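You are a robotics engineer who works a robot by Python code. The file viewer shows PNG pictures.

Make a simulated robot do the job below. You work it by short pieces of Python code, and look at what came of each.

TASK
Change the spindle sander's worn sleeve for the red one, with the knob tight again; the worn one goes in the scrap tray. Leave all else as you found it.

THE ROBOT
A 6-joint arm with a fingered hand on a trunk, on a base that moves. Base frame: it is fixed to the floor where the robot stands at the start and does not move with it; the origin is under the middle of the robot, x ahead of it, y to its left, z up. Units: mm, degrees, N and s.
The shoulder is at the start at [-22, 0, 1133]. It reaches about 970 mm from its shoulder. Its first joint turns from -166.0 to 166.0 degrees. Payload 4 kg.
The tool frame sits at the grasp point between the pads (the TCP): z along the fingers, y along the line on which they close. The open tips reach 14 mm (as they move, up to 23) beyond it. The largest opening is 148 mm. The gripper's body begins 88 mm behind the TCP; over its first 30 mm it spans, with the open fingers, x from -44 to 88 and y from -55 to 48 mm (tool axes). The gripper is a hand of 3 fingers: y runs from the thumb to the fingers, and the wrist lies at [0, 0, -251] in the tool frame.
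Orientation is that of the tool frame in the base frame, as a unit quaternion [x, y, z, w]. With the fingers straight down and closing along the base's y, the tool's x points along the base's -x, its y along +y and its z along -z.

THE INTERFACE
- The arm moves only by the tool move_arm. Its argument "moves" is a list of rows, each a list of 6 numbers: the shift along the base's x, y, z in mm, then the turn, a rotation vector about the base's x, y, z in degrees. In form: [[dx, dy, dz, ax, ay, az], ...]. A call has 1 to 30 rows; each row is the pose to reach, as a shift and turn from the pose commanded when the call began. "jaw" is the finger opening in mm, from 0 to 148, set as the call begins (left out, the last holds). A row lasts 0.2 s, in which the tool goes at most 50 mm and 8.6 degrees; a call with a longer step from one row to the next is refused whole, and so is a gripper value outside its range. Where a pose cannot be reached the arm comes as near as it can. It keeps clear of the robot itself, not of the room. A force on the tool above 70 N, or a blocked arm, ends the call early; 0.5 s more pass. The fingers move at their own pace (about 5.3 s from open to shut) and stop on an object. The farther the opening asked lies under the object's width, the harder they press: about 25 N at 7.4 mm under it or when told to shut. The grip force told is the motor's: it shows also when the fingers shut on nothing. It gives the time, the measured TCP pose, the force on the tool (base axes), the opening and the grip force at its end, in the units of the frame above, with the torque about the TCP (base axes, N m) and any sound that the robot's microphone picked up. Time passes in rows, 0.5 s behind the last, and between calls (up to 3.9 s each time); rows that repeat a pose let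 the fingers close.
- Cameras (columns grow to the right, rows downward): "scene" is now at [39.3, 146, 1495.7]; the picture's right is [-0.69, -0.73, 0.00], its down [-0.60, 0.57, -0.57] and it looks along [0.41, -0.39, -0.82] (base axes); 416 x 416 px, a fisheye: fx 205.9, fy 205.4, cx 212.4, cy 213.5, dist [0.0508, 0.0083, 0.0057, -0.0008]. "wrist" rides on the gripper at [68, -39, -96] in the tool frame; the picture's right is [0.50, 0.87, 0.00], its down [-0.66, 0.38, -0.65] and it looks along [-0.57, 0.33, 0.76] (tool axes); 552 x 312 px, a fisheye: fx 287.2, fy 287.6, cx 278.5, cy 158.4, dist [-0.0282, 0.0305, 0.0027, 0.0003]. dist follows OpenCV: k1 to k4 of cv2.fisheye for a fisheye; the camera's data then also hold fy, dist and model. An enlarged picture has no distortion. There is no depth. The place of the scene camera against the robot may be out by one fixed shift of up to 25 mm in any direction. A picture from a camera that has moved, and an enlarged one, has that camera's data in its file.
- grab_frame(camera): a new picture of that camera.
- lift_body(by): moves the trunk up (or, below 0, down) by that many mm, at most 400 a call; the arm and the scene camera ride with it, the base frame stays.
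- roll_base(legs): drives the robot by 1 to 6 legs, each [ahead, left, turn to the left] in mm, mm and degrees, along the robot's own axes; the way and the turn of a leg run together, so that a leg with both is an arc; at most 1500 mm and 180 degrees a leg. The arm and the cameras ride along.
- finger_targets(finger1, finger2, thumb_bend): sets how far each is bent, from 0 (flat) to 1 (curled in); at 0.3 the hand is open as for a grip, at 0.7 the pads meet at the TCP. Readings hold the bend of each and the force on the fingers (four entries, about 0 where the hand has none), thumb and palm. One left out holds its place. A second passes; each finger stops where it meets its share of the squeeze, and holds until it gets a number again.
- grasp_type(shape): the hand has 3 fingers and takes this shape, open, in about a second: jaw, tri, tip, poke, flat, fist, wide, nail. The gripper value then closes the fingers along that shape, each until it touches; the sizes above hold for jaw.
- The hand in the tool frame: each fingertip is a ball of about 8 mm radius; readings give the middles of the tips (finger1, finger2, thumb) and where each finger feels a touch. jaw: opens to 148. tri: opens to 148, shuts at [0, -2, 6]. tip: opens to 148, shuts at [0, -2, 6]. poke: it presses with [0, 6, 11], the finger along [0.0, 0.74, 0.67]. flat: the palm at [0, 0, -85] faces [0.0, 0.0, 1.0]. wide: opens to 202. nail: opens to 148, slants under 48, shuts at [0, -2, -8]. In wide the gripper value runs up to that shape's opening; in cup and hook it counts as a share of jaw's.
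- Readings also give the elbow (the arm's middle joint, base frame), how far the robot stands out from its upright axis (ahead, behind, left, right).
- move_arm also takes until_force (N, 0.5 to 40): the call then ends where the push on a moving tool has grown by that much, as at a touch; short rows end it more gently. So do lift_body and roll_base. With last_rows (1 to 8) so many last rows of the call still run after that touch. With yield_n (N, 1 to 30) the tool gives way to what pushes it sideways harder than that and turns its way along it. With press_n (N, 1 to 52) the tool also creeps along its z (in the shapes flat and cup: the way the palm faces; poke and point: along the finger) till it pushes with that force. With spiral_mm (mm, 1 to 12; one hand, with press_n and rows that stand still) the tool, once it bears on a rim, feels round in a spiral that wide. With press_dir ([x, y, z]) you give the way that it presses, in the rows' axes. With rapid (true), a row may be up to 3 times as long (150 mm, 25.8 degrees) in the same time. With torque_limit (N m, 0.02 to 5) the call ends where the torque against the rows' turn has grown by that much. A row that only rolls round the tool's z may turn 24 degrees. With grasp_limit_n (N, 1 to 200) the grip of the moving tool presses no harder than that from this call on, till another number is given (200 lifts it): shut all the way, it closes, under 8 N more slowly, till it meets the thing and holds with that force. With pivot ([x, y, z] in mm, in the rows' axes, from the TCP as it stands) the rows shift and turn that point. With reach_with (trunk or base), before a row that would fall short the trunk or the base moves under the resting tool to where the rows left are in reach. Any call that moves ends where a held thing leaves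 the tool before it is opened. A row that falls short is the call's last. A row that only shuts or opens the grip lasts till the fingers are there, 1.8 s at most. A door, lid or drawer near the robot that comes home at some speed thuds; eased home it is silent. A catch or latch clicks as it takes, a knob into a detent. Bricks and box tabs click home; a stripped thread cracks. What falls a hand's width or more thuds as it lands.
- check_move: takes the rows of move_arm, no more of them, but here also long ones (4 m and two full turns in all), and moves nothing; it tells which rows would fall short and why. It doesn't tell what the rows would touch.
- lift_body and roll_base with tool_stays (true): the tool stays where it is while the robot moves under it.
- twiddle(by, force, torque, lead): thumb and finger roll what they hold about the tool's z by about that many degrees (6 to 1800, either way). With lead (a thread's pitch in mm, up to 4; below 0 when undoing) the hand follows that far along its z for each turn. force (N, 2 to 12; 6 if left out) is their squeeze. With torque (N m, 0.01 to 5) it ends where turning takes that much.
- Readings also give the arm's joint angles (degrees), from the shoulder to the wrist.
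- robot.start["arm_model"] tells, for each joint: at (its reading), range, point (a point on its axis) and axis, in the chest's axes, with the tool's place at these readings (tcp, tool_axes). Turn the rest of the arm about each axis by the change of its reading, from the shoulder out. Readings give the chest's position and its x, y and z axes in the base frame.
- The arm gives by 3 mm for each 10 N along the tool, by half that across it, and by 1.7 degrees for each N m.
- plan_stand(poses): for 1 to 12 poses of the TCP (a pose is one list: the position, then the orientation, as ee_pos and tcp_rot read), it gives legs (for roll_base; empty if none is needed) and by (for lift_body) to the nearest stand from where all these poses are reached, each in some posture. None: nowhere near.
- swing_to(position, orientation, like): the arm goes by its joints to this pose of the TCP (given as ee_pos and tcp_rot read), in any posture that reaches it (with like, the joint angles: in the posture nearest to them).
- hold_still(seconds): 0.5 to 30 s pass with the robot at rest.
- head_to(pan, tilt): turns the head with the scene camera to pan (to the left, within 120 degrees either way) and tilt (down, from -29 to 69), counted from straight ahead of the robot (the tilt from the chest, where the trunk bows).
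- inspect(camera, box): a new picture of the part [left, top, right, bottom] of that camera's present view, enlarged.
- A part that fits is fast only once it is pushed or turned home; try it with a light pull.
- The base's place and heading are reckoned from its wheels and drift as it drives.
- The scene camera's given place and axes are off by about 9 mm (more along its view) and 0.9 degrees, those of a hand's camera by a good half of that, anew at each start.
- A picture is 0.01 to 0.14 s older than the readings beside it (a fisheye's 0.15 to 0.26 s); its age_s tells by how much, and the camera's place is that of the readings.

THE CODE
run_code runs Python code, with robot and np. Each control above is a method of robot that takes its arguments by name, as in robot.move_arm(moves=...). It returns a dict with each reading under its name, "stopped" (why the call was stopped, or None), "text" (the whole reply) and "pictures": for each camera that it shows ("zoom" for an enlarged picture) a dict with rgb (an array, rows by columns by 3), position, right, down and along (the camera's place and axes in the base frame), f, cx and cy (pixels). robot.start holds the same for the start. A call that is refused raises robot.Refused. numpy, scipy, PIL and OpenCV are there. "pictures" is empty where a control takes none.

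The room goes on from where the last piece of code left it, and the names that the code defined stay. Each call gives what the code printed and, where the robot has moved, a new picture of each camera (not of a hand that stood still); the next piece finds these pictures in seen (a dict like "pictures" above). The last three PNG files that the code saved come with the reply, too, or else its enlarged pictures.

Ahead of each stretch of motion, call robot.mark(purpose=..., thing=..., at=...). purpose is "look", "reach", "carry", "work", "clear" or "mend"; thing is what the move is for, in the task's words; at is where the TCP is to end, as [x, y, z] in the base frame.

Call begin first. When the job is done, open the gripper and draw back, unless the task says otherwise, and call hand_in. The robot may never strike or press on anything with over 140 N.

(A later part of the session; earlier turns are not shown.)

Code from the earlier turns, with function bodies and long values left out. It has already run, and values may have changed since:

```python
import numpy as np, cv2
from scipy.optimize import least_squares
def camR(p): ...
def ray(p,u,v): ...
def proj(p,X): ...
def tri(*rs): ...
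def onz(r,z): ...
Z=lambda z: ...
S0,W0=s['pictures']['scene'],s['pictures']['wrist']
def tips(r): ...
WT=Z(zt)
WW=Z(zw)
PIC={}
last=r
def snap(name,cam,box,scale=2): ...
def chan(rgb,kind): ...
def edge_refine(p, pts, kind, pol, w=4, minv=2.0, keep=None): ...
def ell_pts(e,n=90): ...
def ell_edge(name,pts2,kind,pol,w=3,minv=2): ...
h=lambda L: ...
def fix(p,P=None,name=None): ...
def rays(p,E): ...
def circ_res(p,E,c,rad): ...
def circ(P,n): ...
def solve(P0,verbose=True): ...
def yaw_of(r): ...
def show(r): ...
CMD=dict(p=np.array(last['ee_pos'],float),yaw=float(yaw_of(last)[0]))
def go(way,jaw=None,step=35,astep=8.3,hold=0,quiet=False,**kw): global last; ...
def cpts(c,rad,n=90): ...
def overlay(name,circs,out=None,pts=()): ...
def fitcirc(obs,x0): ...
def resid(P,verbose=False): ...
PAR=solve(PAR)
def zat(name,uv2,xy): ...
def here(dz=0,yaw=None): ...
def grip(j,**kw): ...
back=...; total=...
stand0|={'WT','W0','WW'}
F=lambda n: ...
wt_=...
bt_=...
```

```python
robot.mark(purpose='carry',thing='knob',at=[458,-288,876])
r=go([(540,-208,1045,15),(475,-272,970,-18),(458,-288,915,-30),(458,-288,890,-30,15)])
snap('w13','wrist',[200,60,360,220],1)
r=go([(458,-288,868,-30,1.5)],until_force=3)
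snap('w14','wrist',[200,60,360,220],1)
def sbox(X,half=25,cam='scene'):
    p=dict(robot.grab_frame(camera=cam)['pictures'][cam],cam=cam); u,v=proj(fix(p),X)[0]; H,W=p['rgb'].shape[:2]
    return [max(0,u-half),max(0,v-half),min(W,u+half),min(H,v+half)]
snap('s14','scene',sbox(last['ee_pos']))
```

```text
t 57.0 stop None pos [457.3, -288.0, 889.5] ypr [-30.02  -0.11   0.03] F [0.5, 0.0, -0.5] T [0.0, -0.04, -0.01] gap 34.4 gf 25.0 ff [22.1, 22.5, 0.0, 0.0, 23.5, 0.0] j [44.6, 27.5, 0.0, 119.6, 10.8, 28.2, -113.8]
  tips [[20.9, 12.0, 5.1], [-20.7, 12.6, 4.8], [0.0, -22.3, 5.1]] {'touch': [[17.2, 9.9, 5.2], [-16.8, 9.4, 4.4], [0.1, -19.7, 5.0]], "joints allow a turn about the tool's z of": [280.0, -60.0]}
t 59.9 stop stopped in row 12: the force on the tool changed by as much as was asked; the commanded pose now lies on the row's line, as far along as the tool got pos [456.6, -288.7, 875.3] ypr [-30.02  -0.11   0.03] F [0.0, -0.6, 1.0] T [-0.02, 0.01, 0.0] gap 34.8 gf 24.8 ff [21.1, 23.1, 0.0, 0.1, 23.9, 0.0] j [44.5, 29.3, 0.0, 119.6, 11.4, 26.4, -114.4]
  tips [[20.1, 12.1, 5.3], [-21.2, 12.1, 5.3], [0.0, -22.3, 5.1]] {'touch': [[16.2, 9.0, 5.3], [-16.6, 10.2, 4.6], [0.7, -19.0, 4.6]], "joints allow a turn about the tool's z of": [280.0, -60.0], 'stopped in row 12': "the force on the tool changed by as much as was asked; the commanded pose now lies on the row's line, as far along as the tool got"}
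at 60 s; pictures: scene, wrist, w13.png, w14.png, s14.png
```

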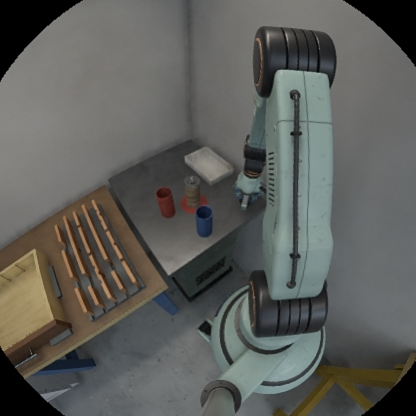

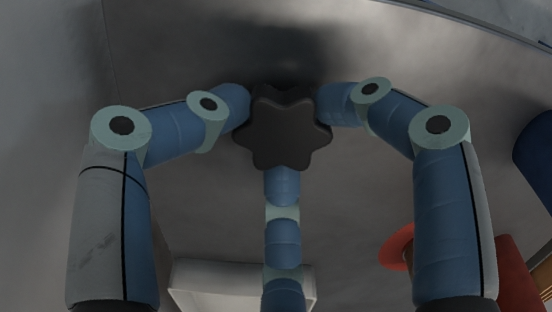

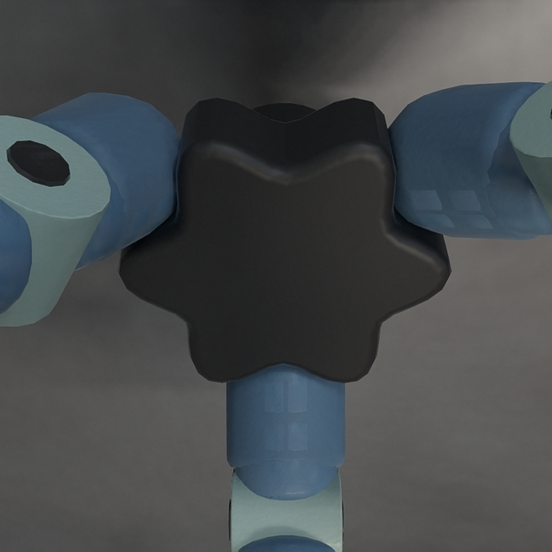

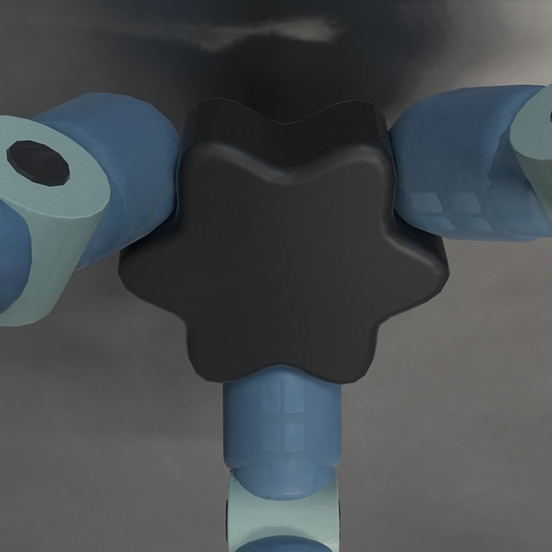

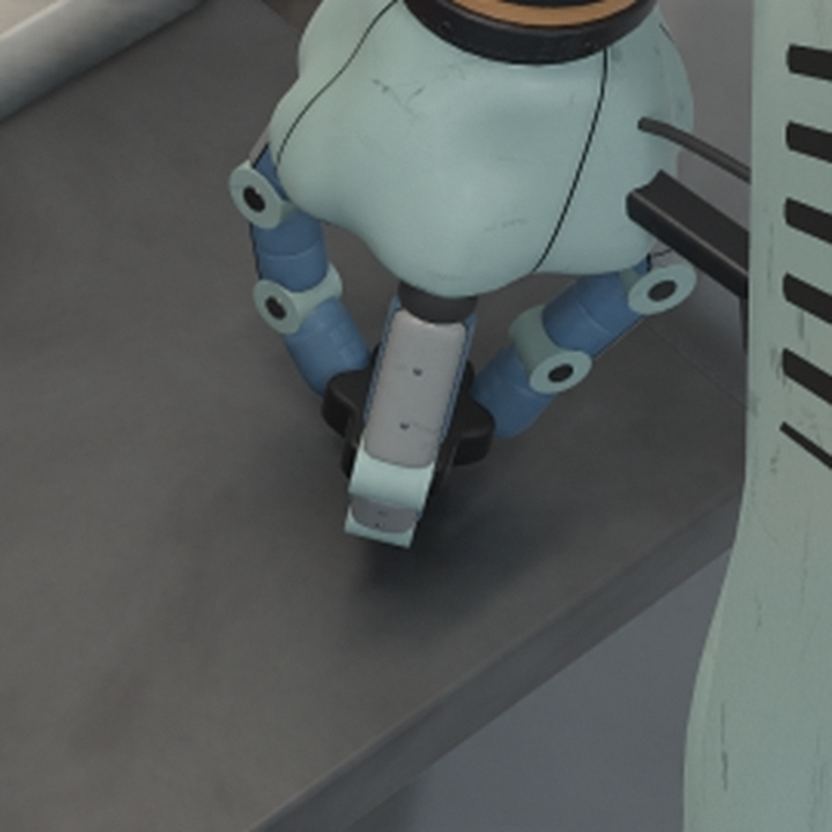

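```python
KN=dict(ee=np.array(last['ee_pos']),yaw=-30)
robot.mark(purpose='clear',thing='knob',at=[457,-288,920])
grip(58)
r=go([here(45)+(15,)])
snap('w15','wrist',[215,20,355,160],1)
robot.mark(purpose='reach',thing='washer',at=[599.6,-150.2,988])
r=go([(480,-266,985,-30),(535,-213,1030,-30),(580,-169,1035,-30,25),(599.6,-150.2,1022,-30,15),(599.6,-150.2,1008,-30,10)],jaw=42)
snap('w16','wrist',[205,30,365,190]); snap('s16','scene',[168,155,218,205])
```

```text
t 61.0 stop None pos [456.6, -288.7, 875.2] ypr [-30.02  -0.11   0.03] F [0.7, -0.9, 0.1] T [0.0, 0.01, -0.01] gap 59.3 gf 0.2 ff [0.1, 0.0, 0.0, 0.0, 0.0, 0.0] j [44.5, 29.3, 0.0, 119.6, 11.4, 26.4, -114.4]
  tips [[32.0, 18.6, 6.5], [-31.4, 19.4, 6.5], [-0.9, -37.0, 4.5]] {'mean force': [0.14, 0.15, 0.46], "joints allow a turn about the tool's z of": [280.0, -60.0]}
t 62.1 stop None pos [456.1, -289.4, 919.7] ypr [-30.02  -0.11   0.03] F [0.3, -0.1, -0.3] T [0.04, -0.01, 0.02] gap 59.8 gf 0.1 ff [0.0, 0.0, 0.1, 0.0, 0.0, 0.1] j [45.0, 23.5, 0.0, 119.4, 9.6, 32.3, -112.8]
  tips [[32.0, 18.6, 6.5], [-31.4, 19.4, 6.5], [-0.9, -37.0, 4.5]] {"joints allow a turn about the tool's z of": [280.0, -60.0]}
t 65.2 stop None pos [600.4, -149.6, 1008.1] ypr [-30.02  -0.11   0.03] F [-0.3, 0.7, 0.3] T [-0.01, 0.01, 0.01] gap 41.5 gf 0.1 ff [0.2, 0.1, 0.0, 0.0, 0.1, 0.0] j [20.6, 18.1, 0.0, 106.1, 3.3, 49.1, -82.5]
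  tips [[25.5, 15.3, 5.6], [-25.3, 13.9, 6.1], [-0.9, -29.2, 5.7]] {"joints allow a turn about the tool's z of": [250.0, -90.0]}
at 65 s; pictures: scene, wrist, w15.png, w16.png, s16.png
```

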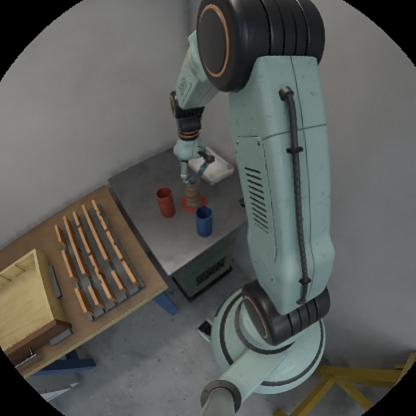

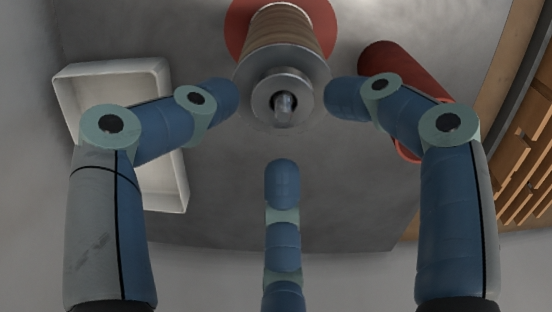

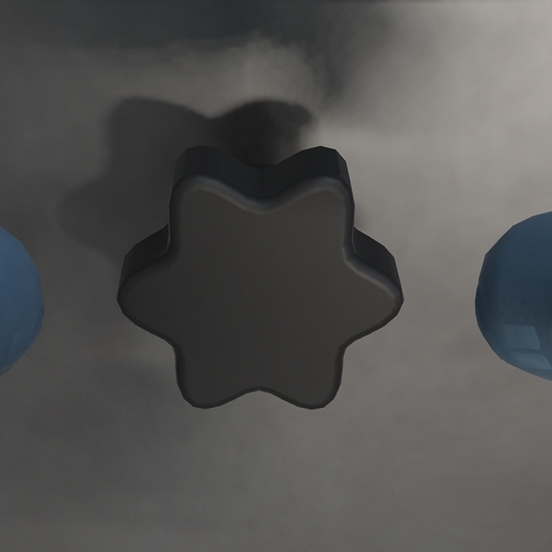

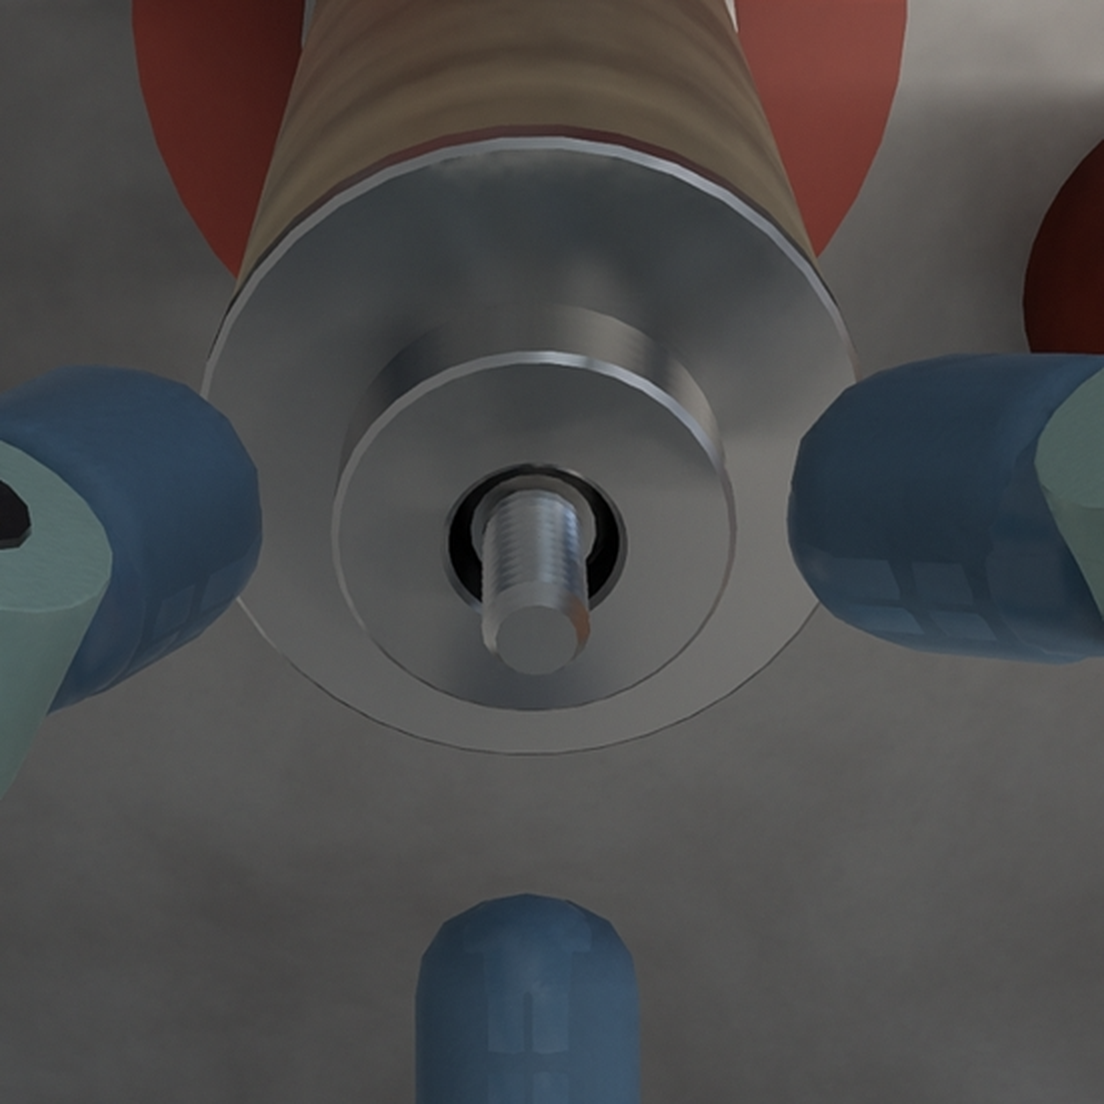

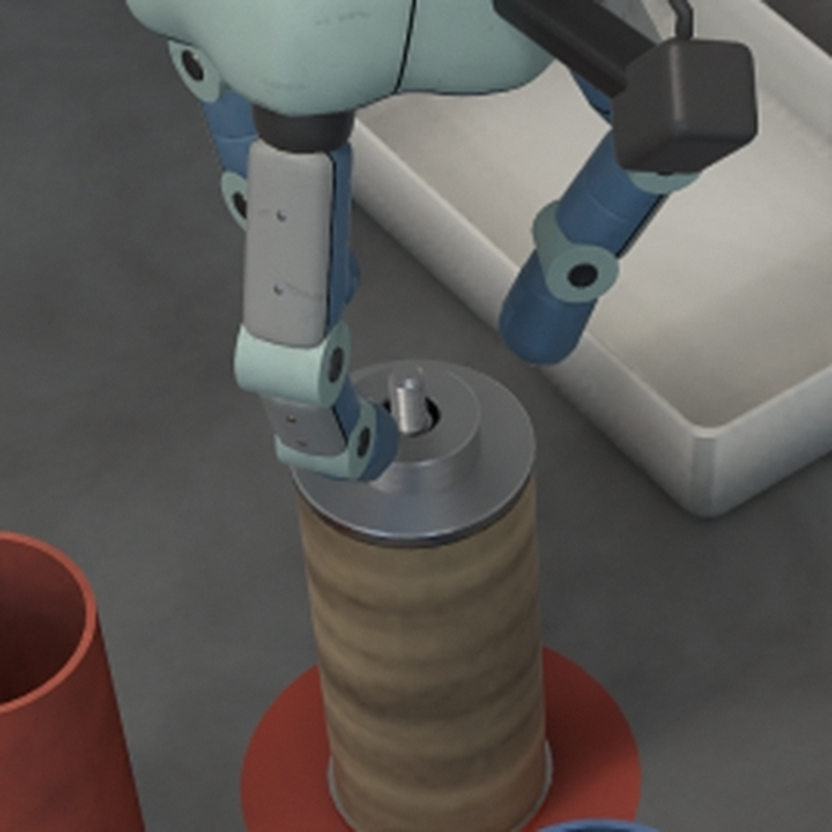

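```python
wt_.append(('w16',h([(208,385),(260,265),(380,183),(530,149),(680,180),(810,280),(800,630),(660,733),(525,752),(370,718),(260,625)])))
bt_.append(('w16',h([(339,535),(385,425),(535,363),(680,420),(730,535),(680,650),(535,709),(390,652)])))
wa=fitcirc(wt_,[600,-150,974,27]);bo=fitcirc(bt_,[600,-150,984,15]);print(wa,bo)
print('stud',tri(ray(F('w12'),*h([(518,667)])[0]),ray(F('w16'),*h([(536,639)])[0])))
print(onz(ray(F('w16'),*h([(536,639)])[0]),998),onz(ray(F('w12'),*h([(518,667)])[0]),998))
r=go([(599.2,-150.6,996,-30,4),(599.2,-150.6,984,-30,1.2)],until_force=2.5)
snap('w17','wrist',[205,50,365,210]); snap('s17','scene',[168,155,218,205])
```

```text
(array([ 599.51, -149.81,  973.6 ,   26.94]), np.float64(0.44735920701884974)) (array([ 599.51, -149.34,  983.34,   15.18]), np.float64(0.3227849267490559))
stud (array([ 599.33, -149.19,  996.75]), [0.3, 0.3])
[ 598.3 -149.4  998. ] [ 599.38 -149.5   998.  ]
t 68.3 stop stopped in row 13: the force on the tool changed by as much as was asked; the commanded pose now lies on the row's line, as far along as the tool got pos [600.2, -151.0, 987.4] ypr [-30.02  -0.11   0.03] F [-0.5, -0.5, 0.4] T [0.01, 0.04, -0.02] gap 41.4 gf 0.0 ff [0.4, 0.0, 0.0, 0.0, 0.1, 0.0] j [20.5, 19.9, 0.0, 107.2, 3.5, 46.1, -82.6]
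  tips [[24.6, 13.4, 5.9], [-25.3, 13.9, 6.1], [-0.9, -29.2, 5.7]] {'touch': [[22.6, 16.3, 14.6], None, None], "joints allow a turn about the tool's z of": [250.0, -90.0], 'stopped in row 13': "the force on the tool changed by as much as was asked; the commanded pose now lies on the row's line, as far along as the tool got"}
at 68 s; pictures: scene, wrist, w17.png, s17.png
```

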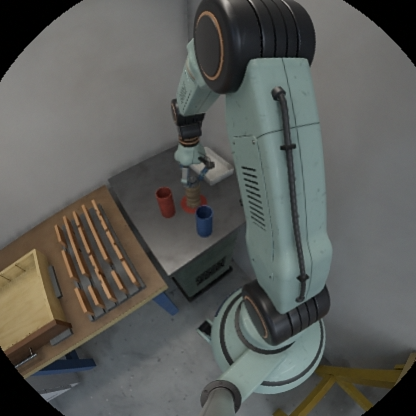

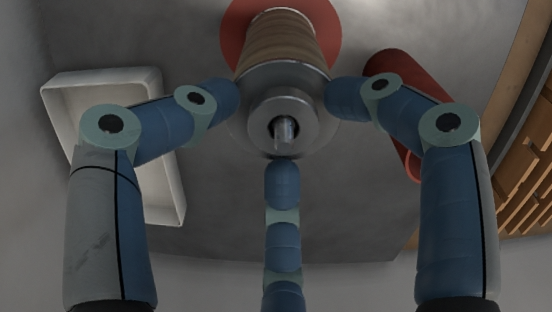

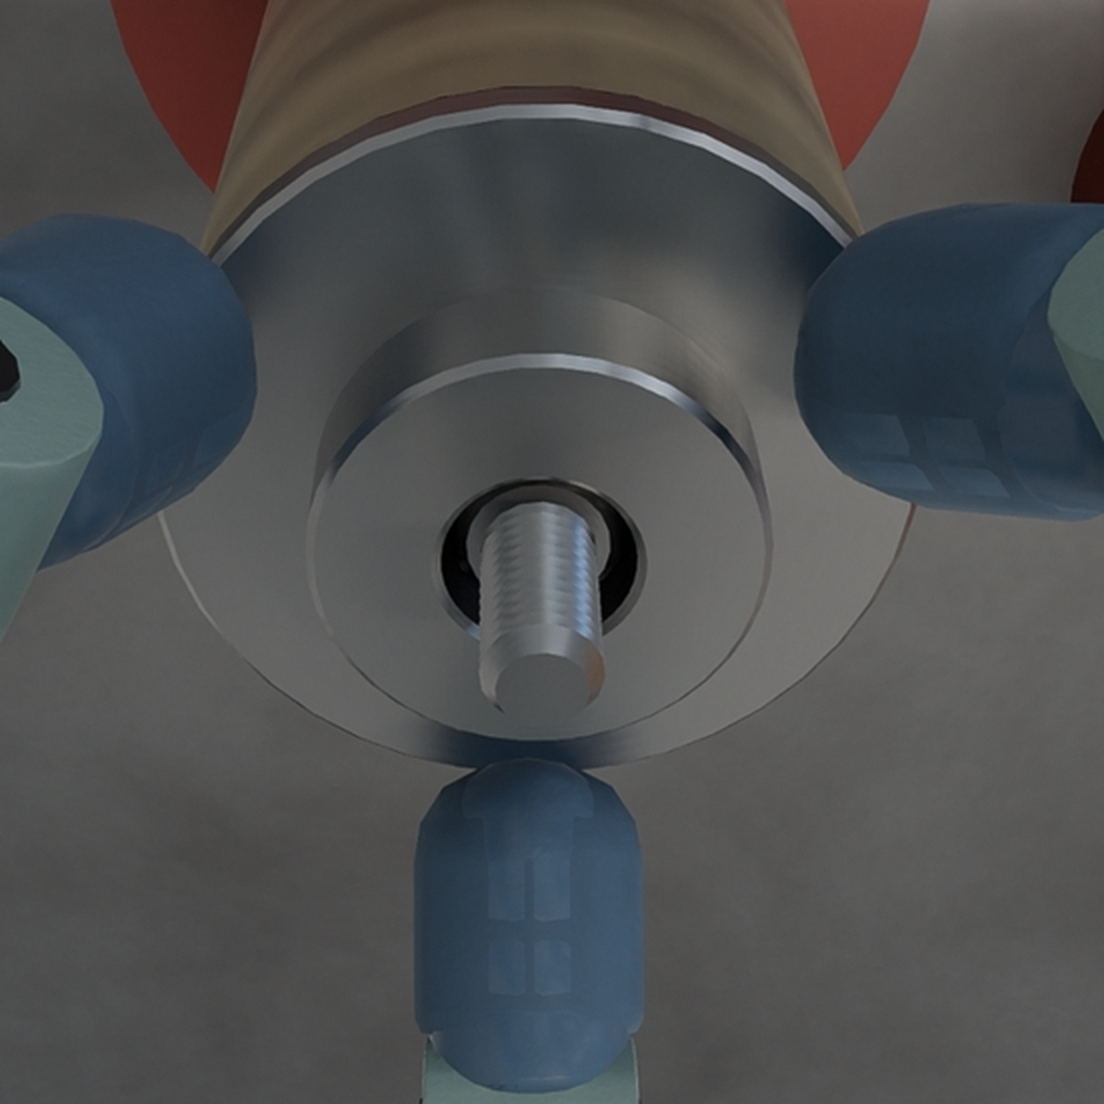

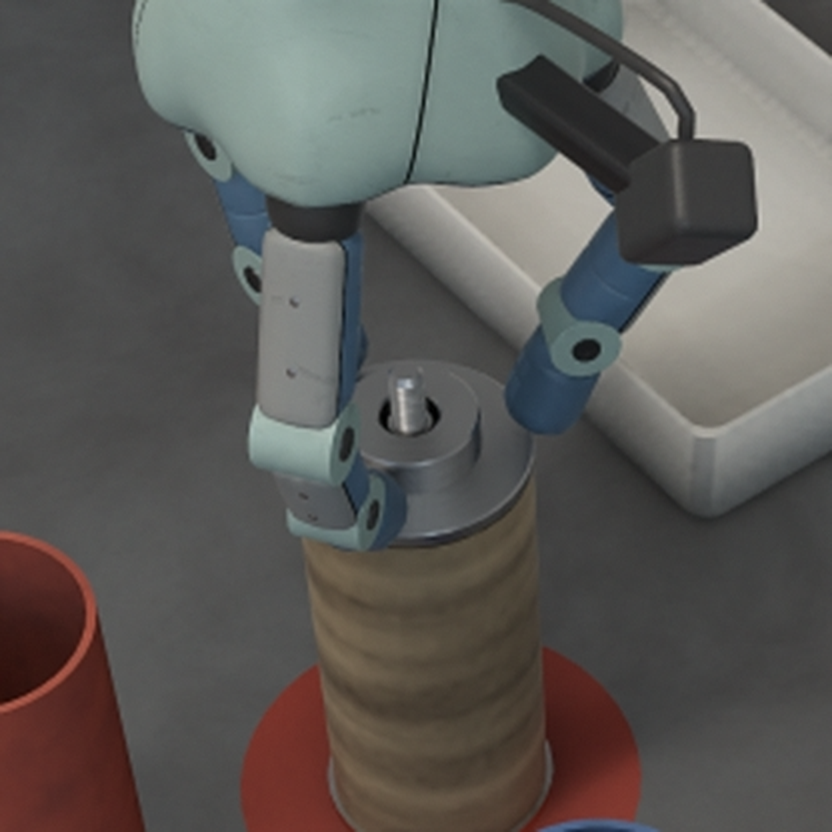

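```python
r=go([(599.7,-150.0,987.2,-30.02)],jaw=15,grasp_limit_n=12,hold=5)
snap('w18','wrist',[205,50,365,210],1); WGRIP=np.array(last['ee_pos'])
ff=r['finger forces']
if min(ff[0],ff[1],ff[4])>3:
    robot.mark(purpose='carry',thing='washer',at=[522,-222,868])
    r=go([here(9)+(3,),here(45)+(9,)])
snap('w19','wrist',[205,50,365,210]); snap('s19','scene',[168,152,218,202])
```

```text
t 69.9 stop None pos [598.3, -149.6, 987.8] ypr [-29.91  -0.11   0.03] F [2.1, -0.3, 0.7] T [0.0, -0.01, 0.02] gap 28.1 gf 10.4 ff [7.6, 8.6, 0.0, 0.0, 8.9, 0.0] j [20.4, 19.8, 0.0, 107.6, 3.4, 45.9, -82.6]
  tips [[17.5, 10.2, 4.7], [-18.8, 10.4, 5.2], [-0.6, -21.2, 6.6]] {'mean force': [1.36, -0.35, 1.12], 'touch': [[13.2, 8.6, 5.8], [-15.1, 8.4, 4.8], [1.4, -16.2, 6.3]], "joints allow a turn about the tool's z of": [250.0, -90.0]}
t 71.8 stop None pos [598.3, -150.5, 1034.4] ypr [-30.13  -0.11   0.03] F [0.7, 0.4, -2.1] T [-0.02, -0.01, 0.04] gap 27.6 gf 12.3 ff [9.5, 10.1, 0.0, 0.0, 10.8, 0.1] j [20.7, 15.8, 0.0, 105.0, 3.2, 52.5, -82.3]
  tips [[17.5, 10.2, 4.7], [-18.5, 9.5, 5.4], [-0.6, -21.2, 6.6]] {'touch': [[13.1, 8.6, 5.9], [-13.5, 7.2, 6.2], [0.2, -15.7, 5.8]], "joints allow a turn about the tool's z of": [250.0, -90.0]}
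at 72 s; pictures: scene, wrist, w18.png, w19.png, s19.png
```

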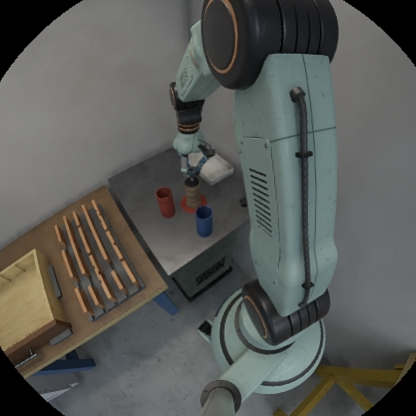

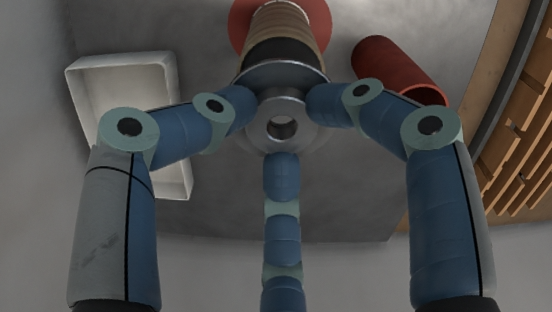

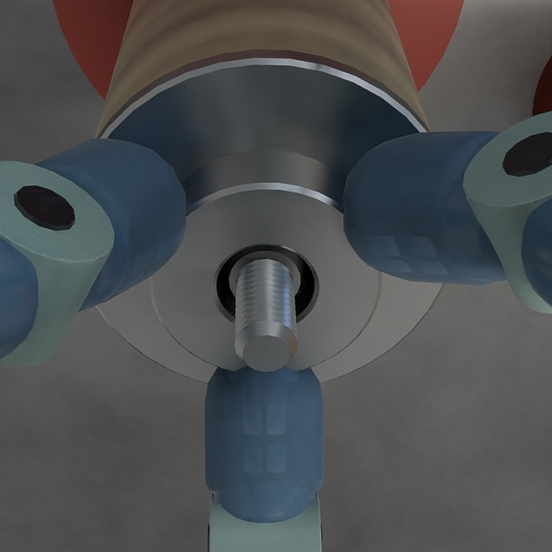

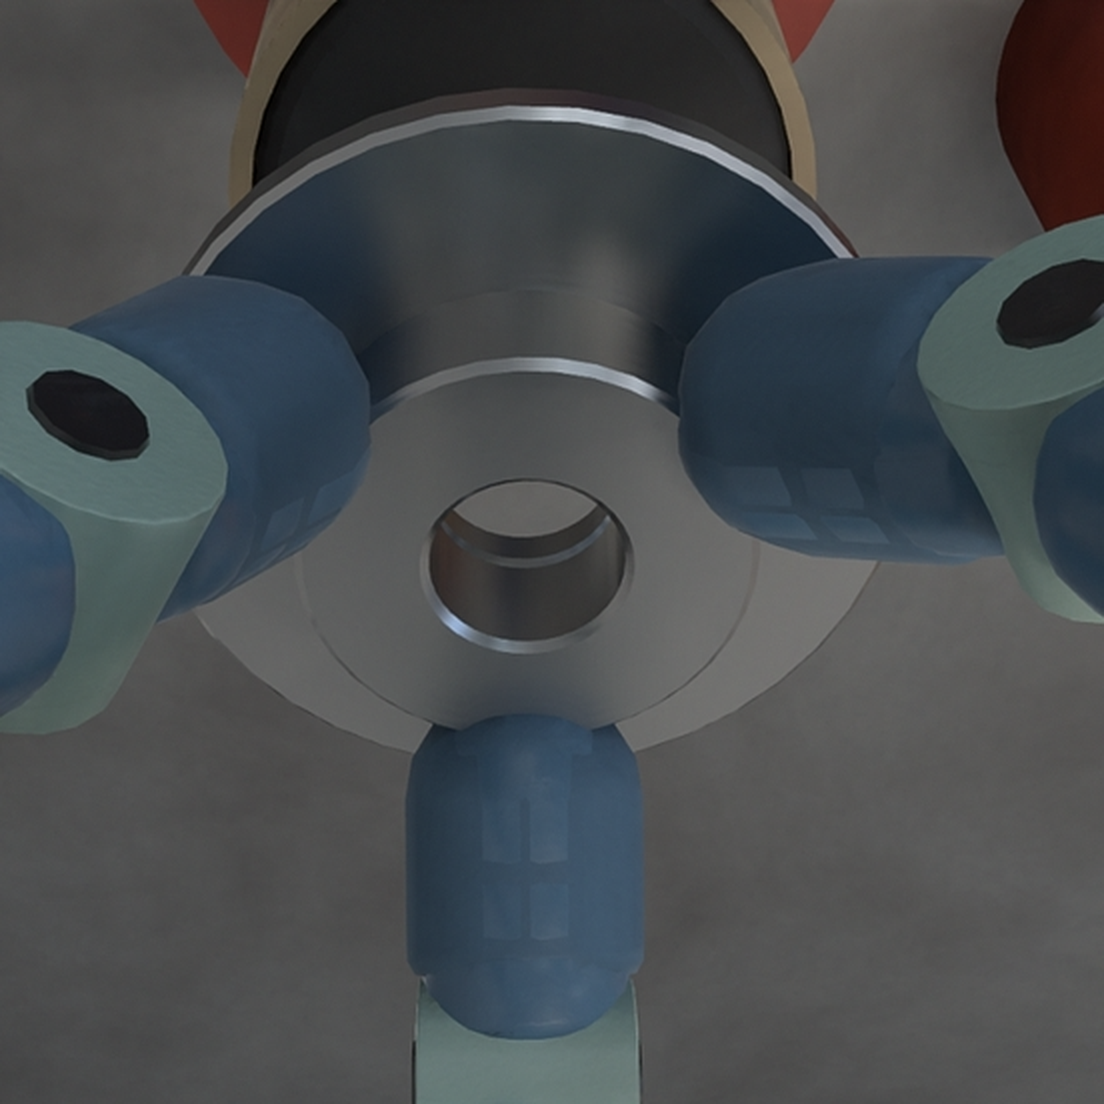

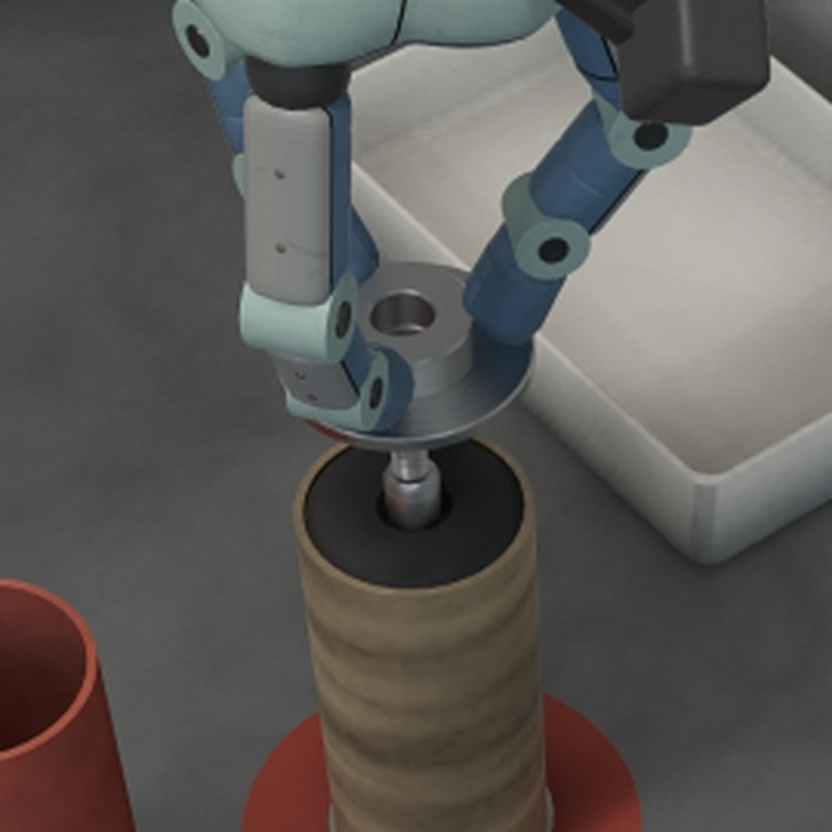

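```python
robot.mark(purpose='carry',thing='washer',at=[524,-222,869])
r=go([(560,-188,1030,-30,28),(532,-215,1000,-30,28),(524,-222,950,-30,28),(524,-222,900,-30,25),(524,-222,878,-30,11)])
r=go([(524,-222,862,-30,1.5)],until_force=3)
snap('w20','wrist',[205,50,365,210],1); snap('s20','scene',sbox(last['ee_pos']))
```

```text
t 74.3 stop None pos [523.4, -220.3, 878.1] ypr [-30.13  -0.11   0.03] F [-0.1, -1.1, -2.3] T [-0.02, 0.04, 0.03] gap 27.8 gf 12.3 ff [9.4, 10.2, 0.0, 0.1, 11.9, 0.1] j [31.9, 29.0, 0.0, 117.5, 8.2, 27.6, -98.9]
  tips [[19.1, 9.1, 5.1], [-17.8, 9.3, 5.0], [-0.6, -21.2, 6.6]] {'touch': [[14.6, 7.6, 5.4], [-13.7, 6.9, 6.0], [0.9, -16.3, 5.9]], "joints allow a turn about the tool's z of": [270.0, -70.0]}
t 76.6 stop stopped in row 9: the force on the tool changed by as much as was asked; the commanded pose now lies on the row's line, as far along as the tool got pos [523.9, -221.4, 869.0] ypr [-30.02  -0.11   0.03] F [0.3, -0.7, 0.5] T [0.0, 0.01, -0.01] gap 27.0 gf 12.2 ff [9.3, 10.5, 0.1, 0.1, 12.1, 0.0] j [31.9, 30.2, 0.0, 117.4, 8.5, 26.5, -99.2]
  tips [[17.5, 8.5, 5.1], [-18.9, 9.9, 5.4], [-0.6, -21.2, 6.6]] {'touch': [[13.2, 6.7, 5.4], [-15.2, 5.8, 6.3], [0.3, -15.7, 5.9]], "joints allow a turn about the tool's z of": [270.0, -70.0], 'stopped in row 9': "the force on the tool changed by as much as was asked; the commanded pose now lies on the row's line, as far along as the tool got"}
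at 77 s; pictures: scene, wrist, w20.png, s20.png
```

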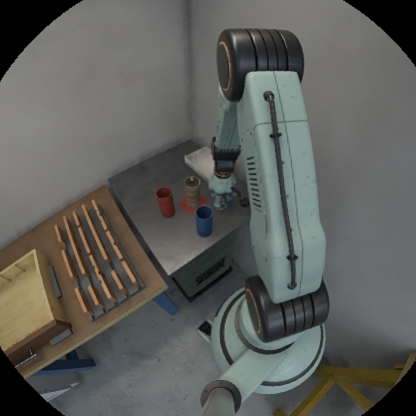

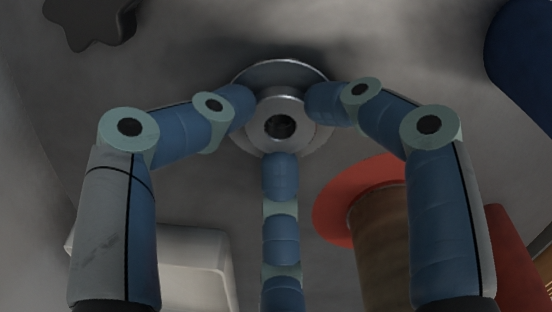

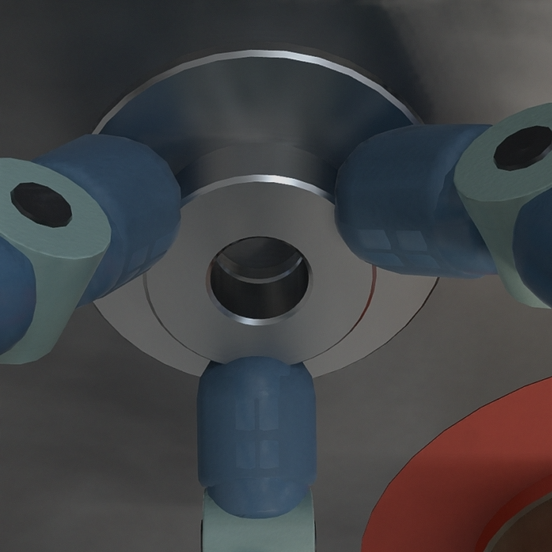

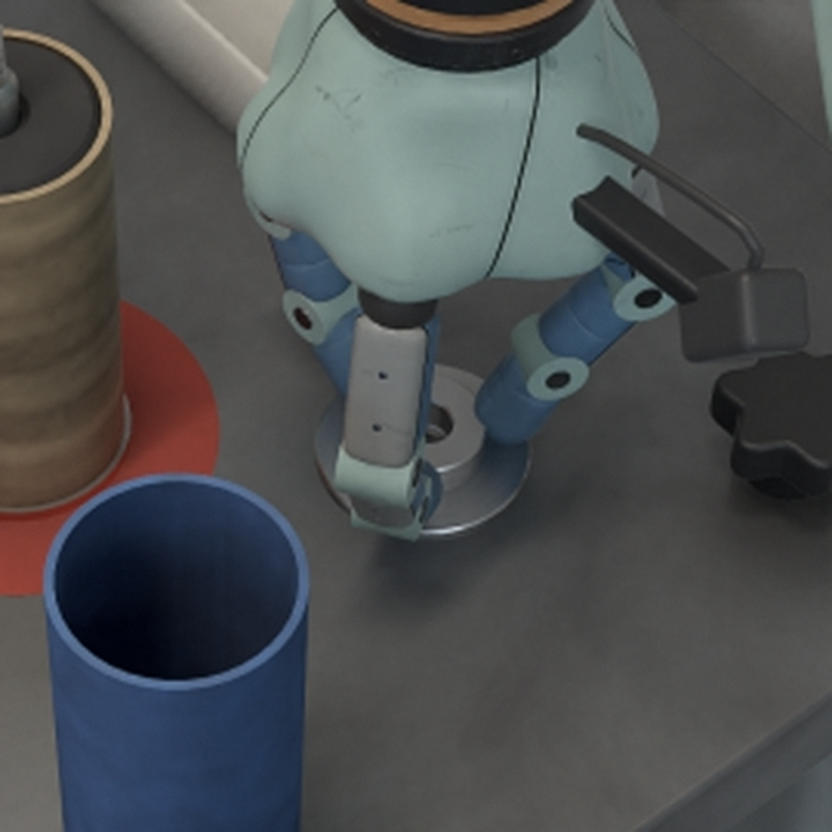

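```python
WA=dict(ee=np.array(last['ee_pos']),yaw=-30)
robot.mark(purpose='clear',thing='washer',at=[524,-221,905])
grip(44)
r=go([here(36)+(12,)])
snap('w21','wrist',[215,20,355,160],1)
robot.mark(purpose='reach',thing='worn sleeve',at=[599.5,-149.7,953])
r=go([(524,-221,965,-30,30),(538,-208,1010,-30,28),(572,-176,1032,-30,28),(599.5,-149.7,1025,-30,20),(599.5,-149.7,1005,-30,12)],jaw=76)
snap('w22','wrist',[205,20,365,180]); snap('s22','scene',[168,160,218,210])
```

```text
t 77.6 stop None pos [523.9, -221.5, 868.9] ypr [-30.13  -0.11   0.03] F [0.2, 0.3, -0.9] T [0.03, 0.02, 0.0] gap 43.8 gf 0.1 ff [0.0, 0.0, 0.0, 0.1, 0.0, 0.1] j [32.0, 30.2, 0.0, 117.4, 8.6, 26.5, -99.3]
  tips [[26.3, 15.2, 6.5], [-26.1, 15.3, 5.8], [-0.6, -30.0, 6.3]] {'mean force': [0.2, -0.05, 0.56], "joints allow a turn about the tool's z of": [270.0, -70.0]}
t 78.6 stop None pos [523.2, -222.8, 905.3] ypr [-30.13  -0.11   0.03] F [0.4, 0.1, 0.3] T [-0.01, 0.02, -0.02] gap 43.7 gf 0.0 ff [0.0, 0.1, 0.1, 0.1, 0.1, 0.0] j [32.4, 25.5, 0.0, 117.2, 7.4, 31.3, -98.4]
  tips [[26.3, 15.2, 6.5], [-26.1, 15.3, 5.8], [-0.6, -30.0, 6.3]] {"joints allow a turn about the tool's z of": [270.0, -70.0]}
t 81.2 stop None pos [600.3, -149.4, 1004.4] ypr [-30.13  -0.11   0.03] F [0.4, 0.1, -0.5] T [-0.05, 0.0, 0.02] gap 75.6 gf 0.1 ff [0.0, 0.0, 0.0, 0.0, 0.0, 0.0] j [20.4, 18.4, 0.0, 106.3, 3.3, 48.5, -82.3]
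  tips [[39.8, 22.5, 6.0], [-39.6, 23.1, 5.8], [-0.1, -46.4, 5.9]] {"joints allow a turn about the tool's z of": [250.0, -90.0]}
at 81 s; pictures: scene, wrist, w21.png, w22.png, s22.png
```

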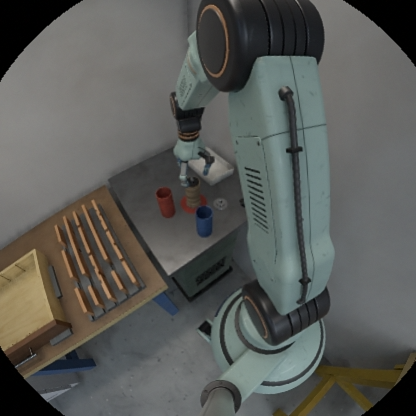

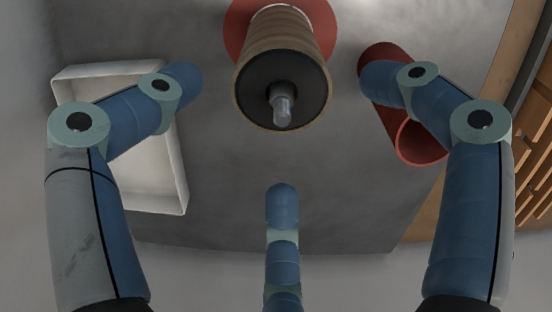

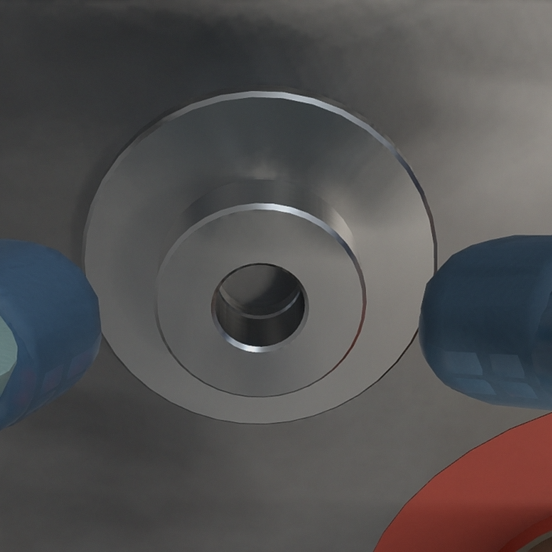

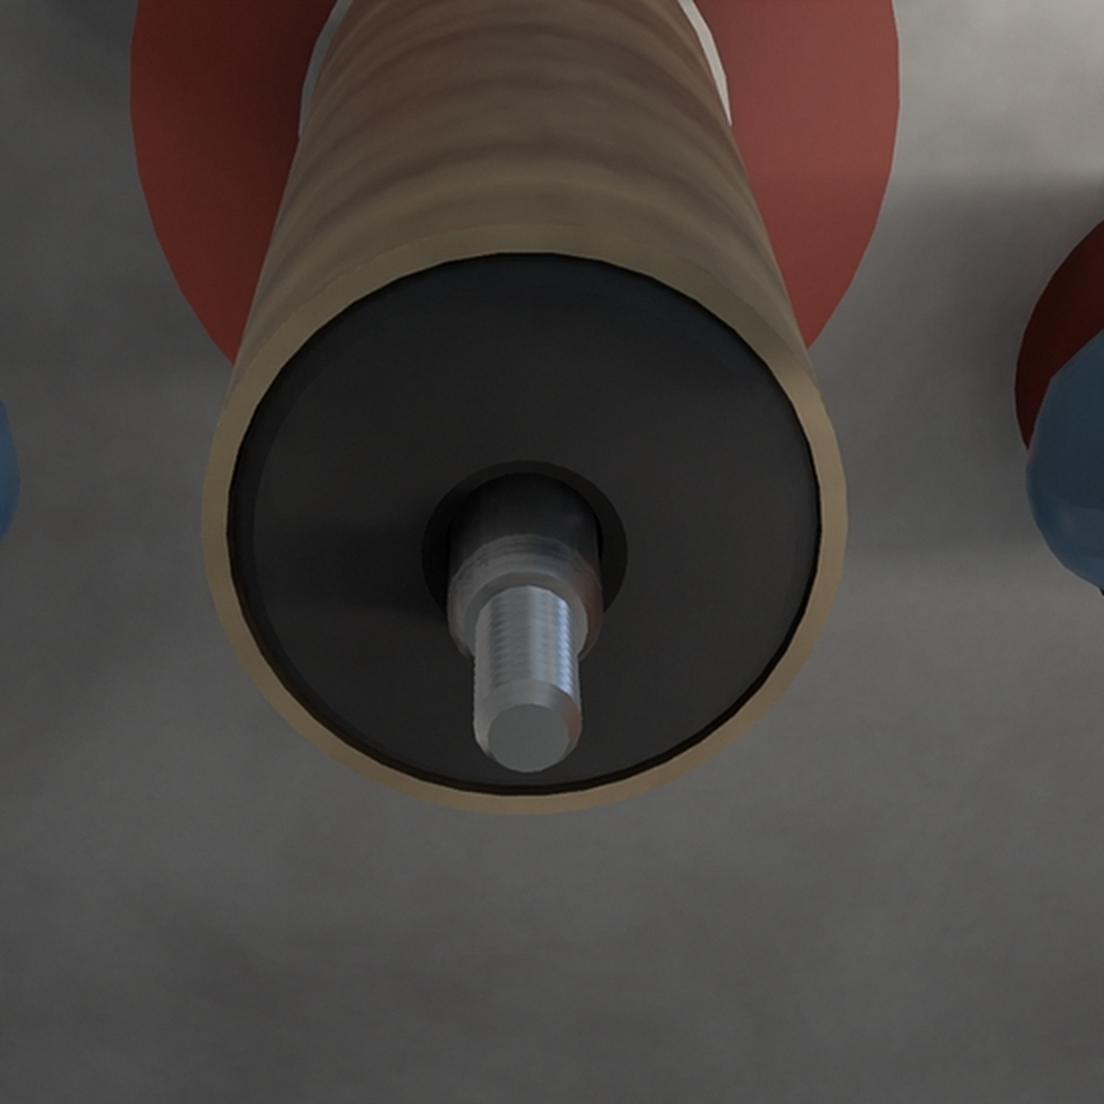

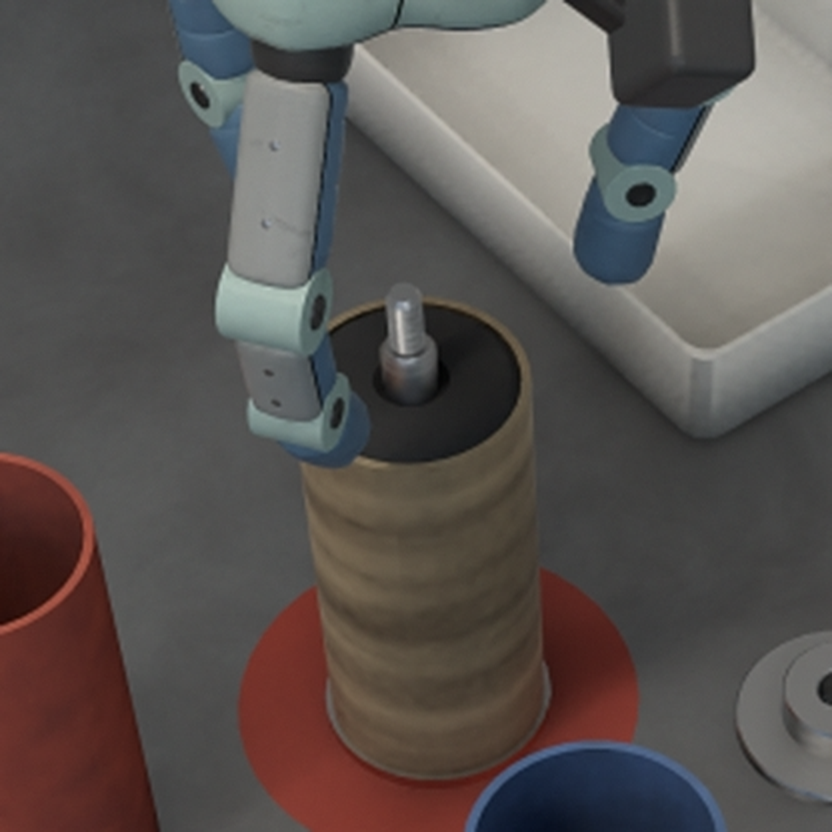

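```python
E=h([(229,530),(270,385),(380,290),(530,253),(670,287),(780,385),(821,530),(780,675),(670,765),(525,795),(380,765),(270,670)])
f=lambda x:circ_res(F('w22'),np.array(E),np.r_[x[:2],969.5],x[2]); print(least_squares(f,[600,-150,25]).x)
r=go([(599.5,-149.6,975,-30,15),(599.5,-149.6,950,-30,12)],jaw=68)
r=grip(30,grasp_limit_n=15)
SG=np.array(last['ee_pos'])
robot.mark(purpose='work',thing='worn sleeve',at=[599.5,-149.6,1115])
r=go([here(24)+(4,)],until_force=25)
snap('w23','wrist',[190,90,380,280]); snap('s23','scene',[168,160,218,210])
```

```text
[ 601.65 -148.25   24.65]
t 82.9 stop None pos [598.3, -149.8, 949.6] ypr [-30.13  -0.11   0.03] F [-0.3, 0.2, -0.1] T [-0.01, -0.01, 0.02] gap 68.1 gf 0.0 ff [0.0, 0.1, 0.0, 0.1, 0.0, 0.0] j [20.1, 23.6, 0.0, 108.9, 3.8, 40.8, -82.7]
  tips [[36.8, 20.5, 5.3], [-35.9, 20.9, 6.2], [0.4, -42.2, 5.8]] {"joints allow a turn about the tool's z of": [250.0, -90.0]}
t 83.9 stop None pos [599.2, -149.2, 948.9] ypr [-30.13  -0.11   0.03] F [-0.3, -0.6, 0.2] T [-0.01, 0.02, 0.04] gap 49.8 gf 15.2 ff [12.9, 13.4, 0.1, 0.0, 13.5, 0.0] j [20.1, 23.7, 0.0, 108.9, 3.8, 40.7, -82.7]
  tips [[26.6, 16.1, 5.1], [-28.7, 17.3, 6.1], [0.5, -32.1, 5.6]] {'mean force': [-0.42, 0.14, 0.38], 'touch': [[22.5, 13.8, 5.7], [-23.5, 14.9, 6.7], [-1.0, -27.1, 6.5]], "joints allow a turn about the tool's z of": [250.0, -90.0]}
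t 85.5 stop None pos [598.0, -150.6, 974.5] ypr [-30.13  -0.11   0.03] F [0.3, 0.1, 0.3] T [0.02, -0.01, -0.01] gap 49.8 gf 15.1 ff [12.9, 13.8, 0.0, 0.0, 13.9, 0.1] j [20.3, 21.1, 0.0, 108.0, 3.5, 44.1, -82.5]
  tips [[26.6, 16.1, 5.1], [-27.6, 16.0, 5.8], [0.5, -32.1, 5.6]] {'touch': [[23.5, 13.2, 5.8], [-24.1, 13.1, 5.9], [-0.5, -26.9, 6.2]], "joints allow a turn about the tool's z of": [250.0, -90.0]}
at 86 s; pictures: scene, wrist, w23.png, s23.png
```

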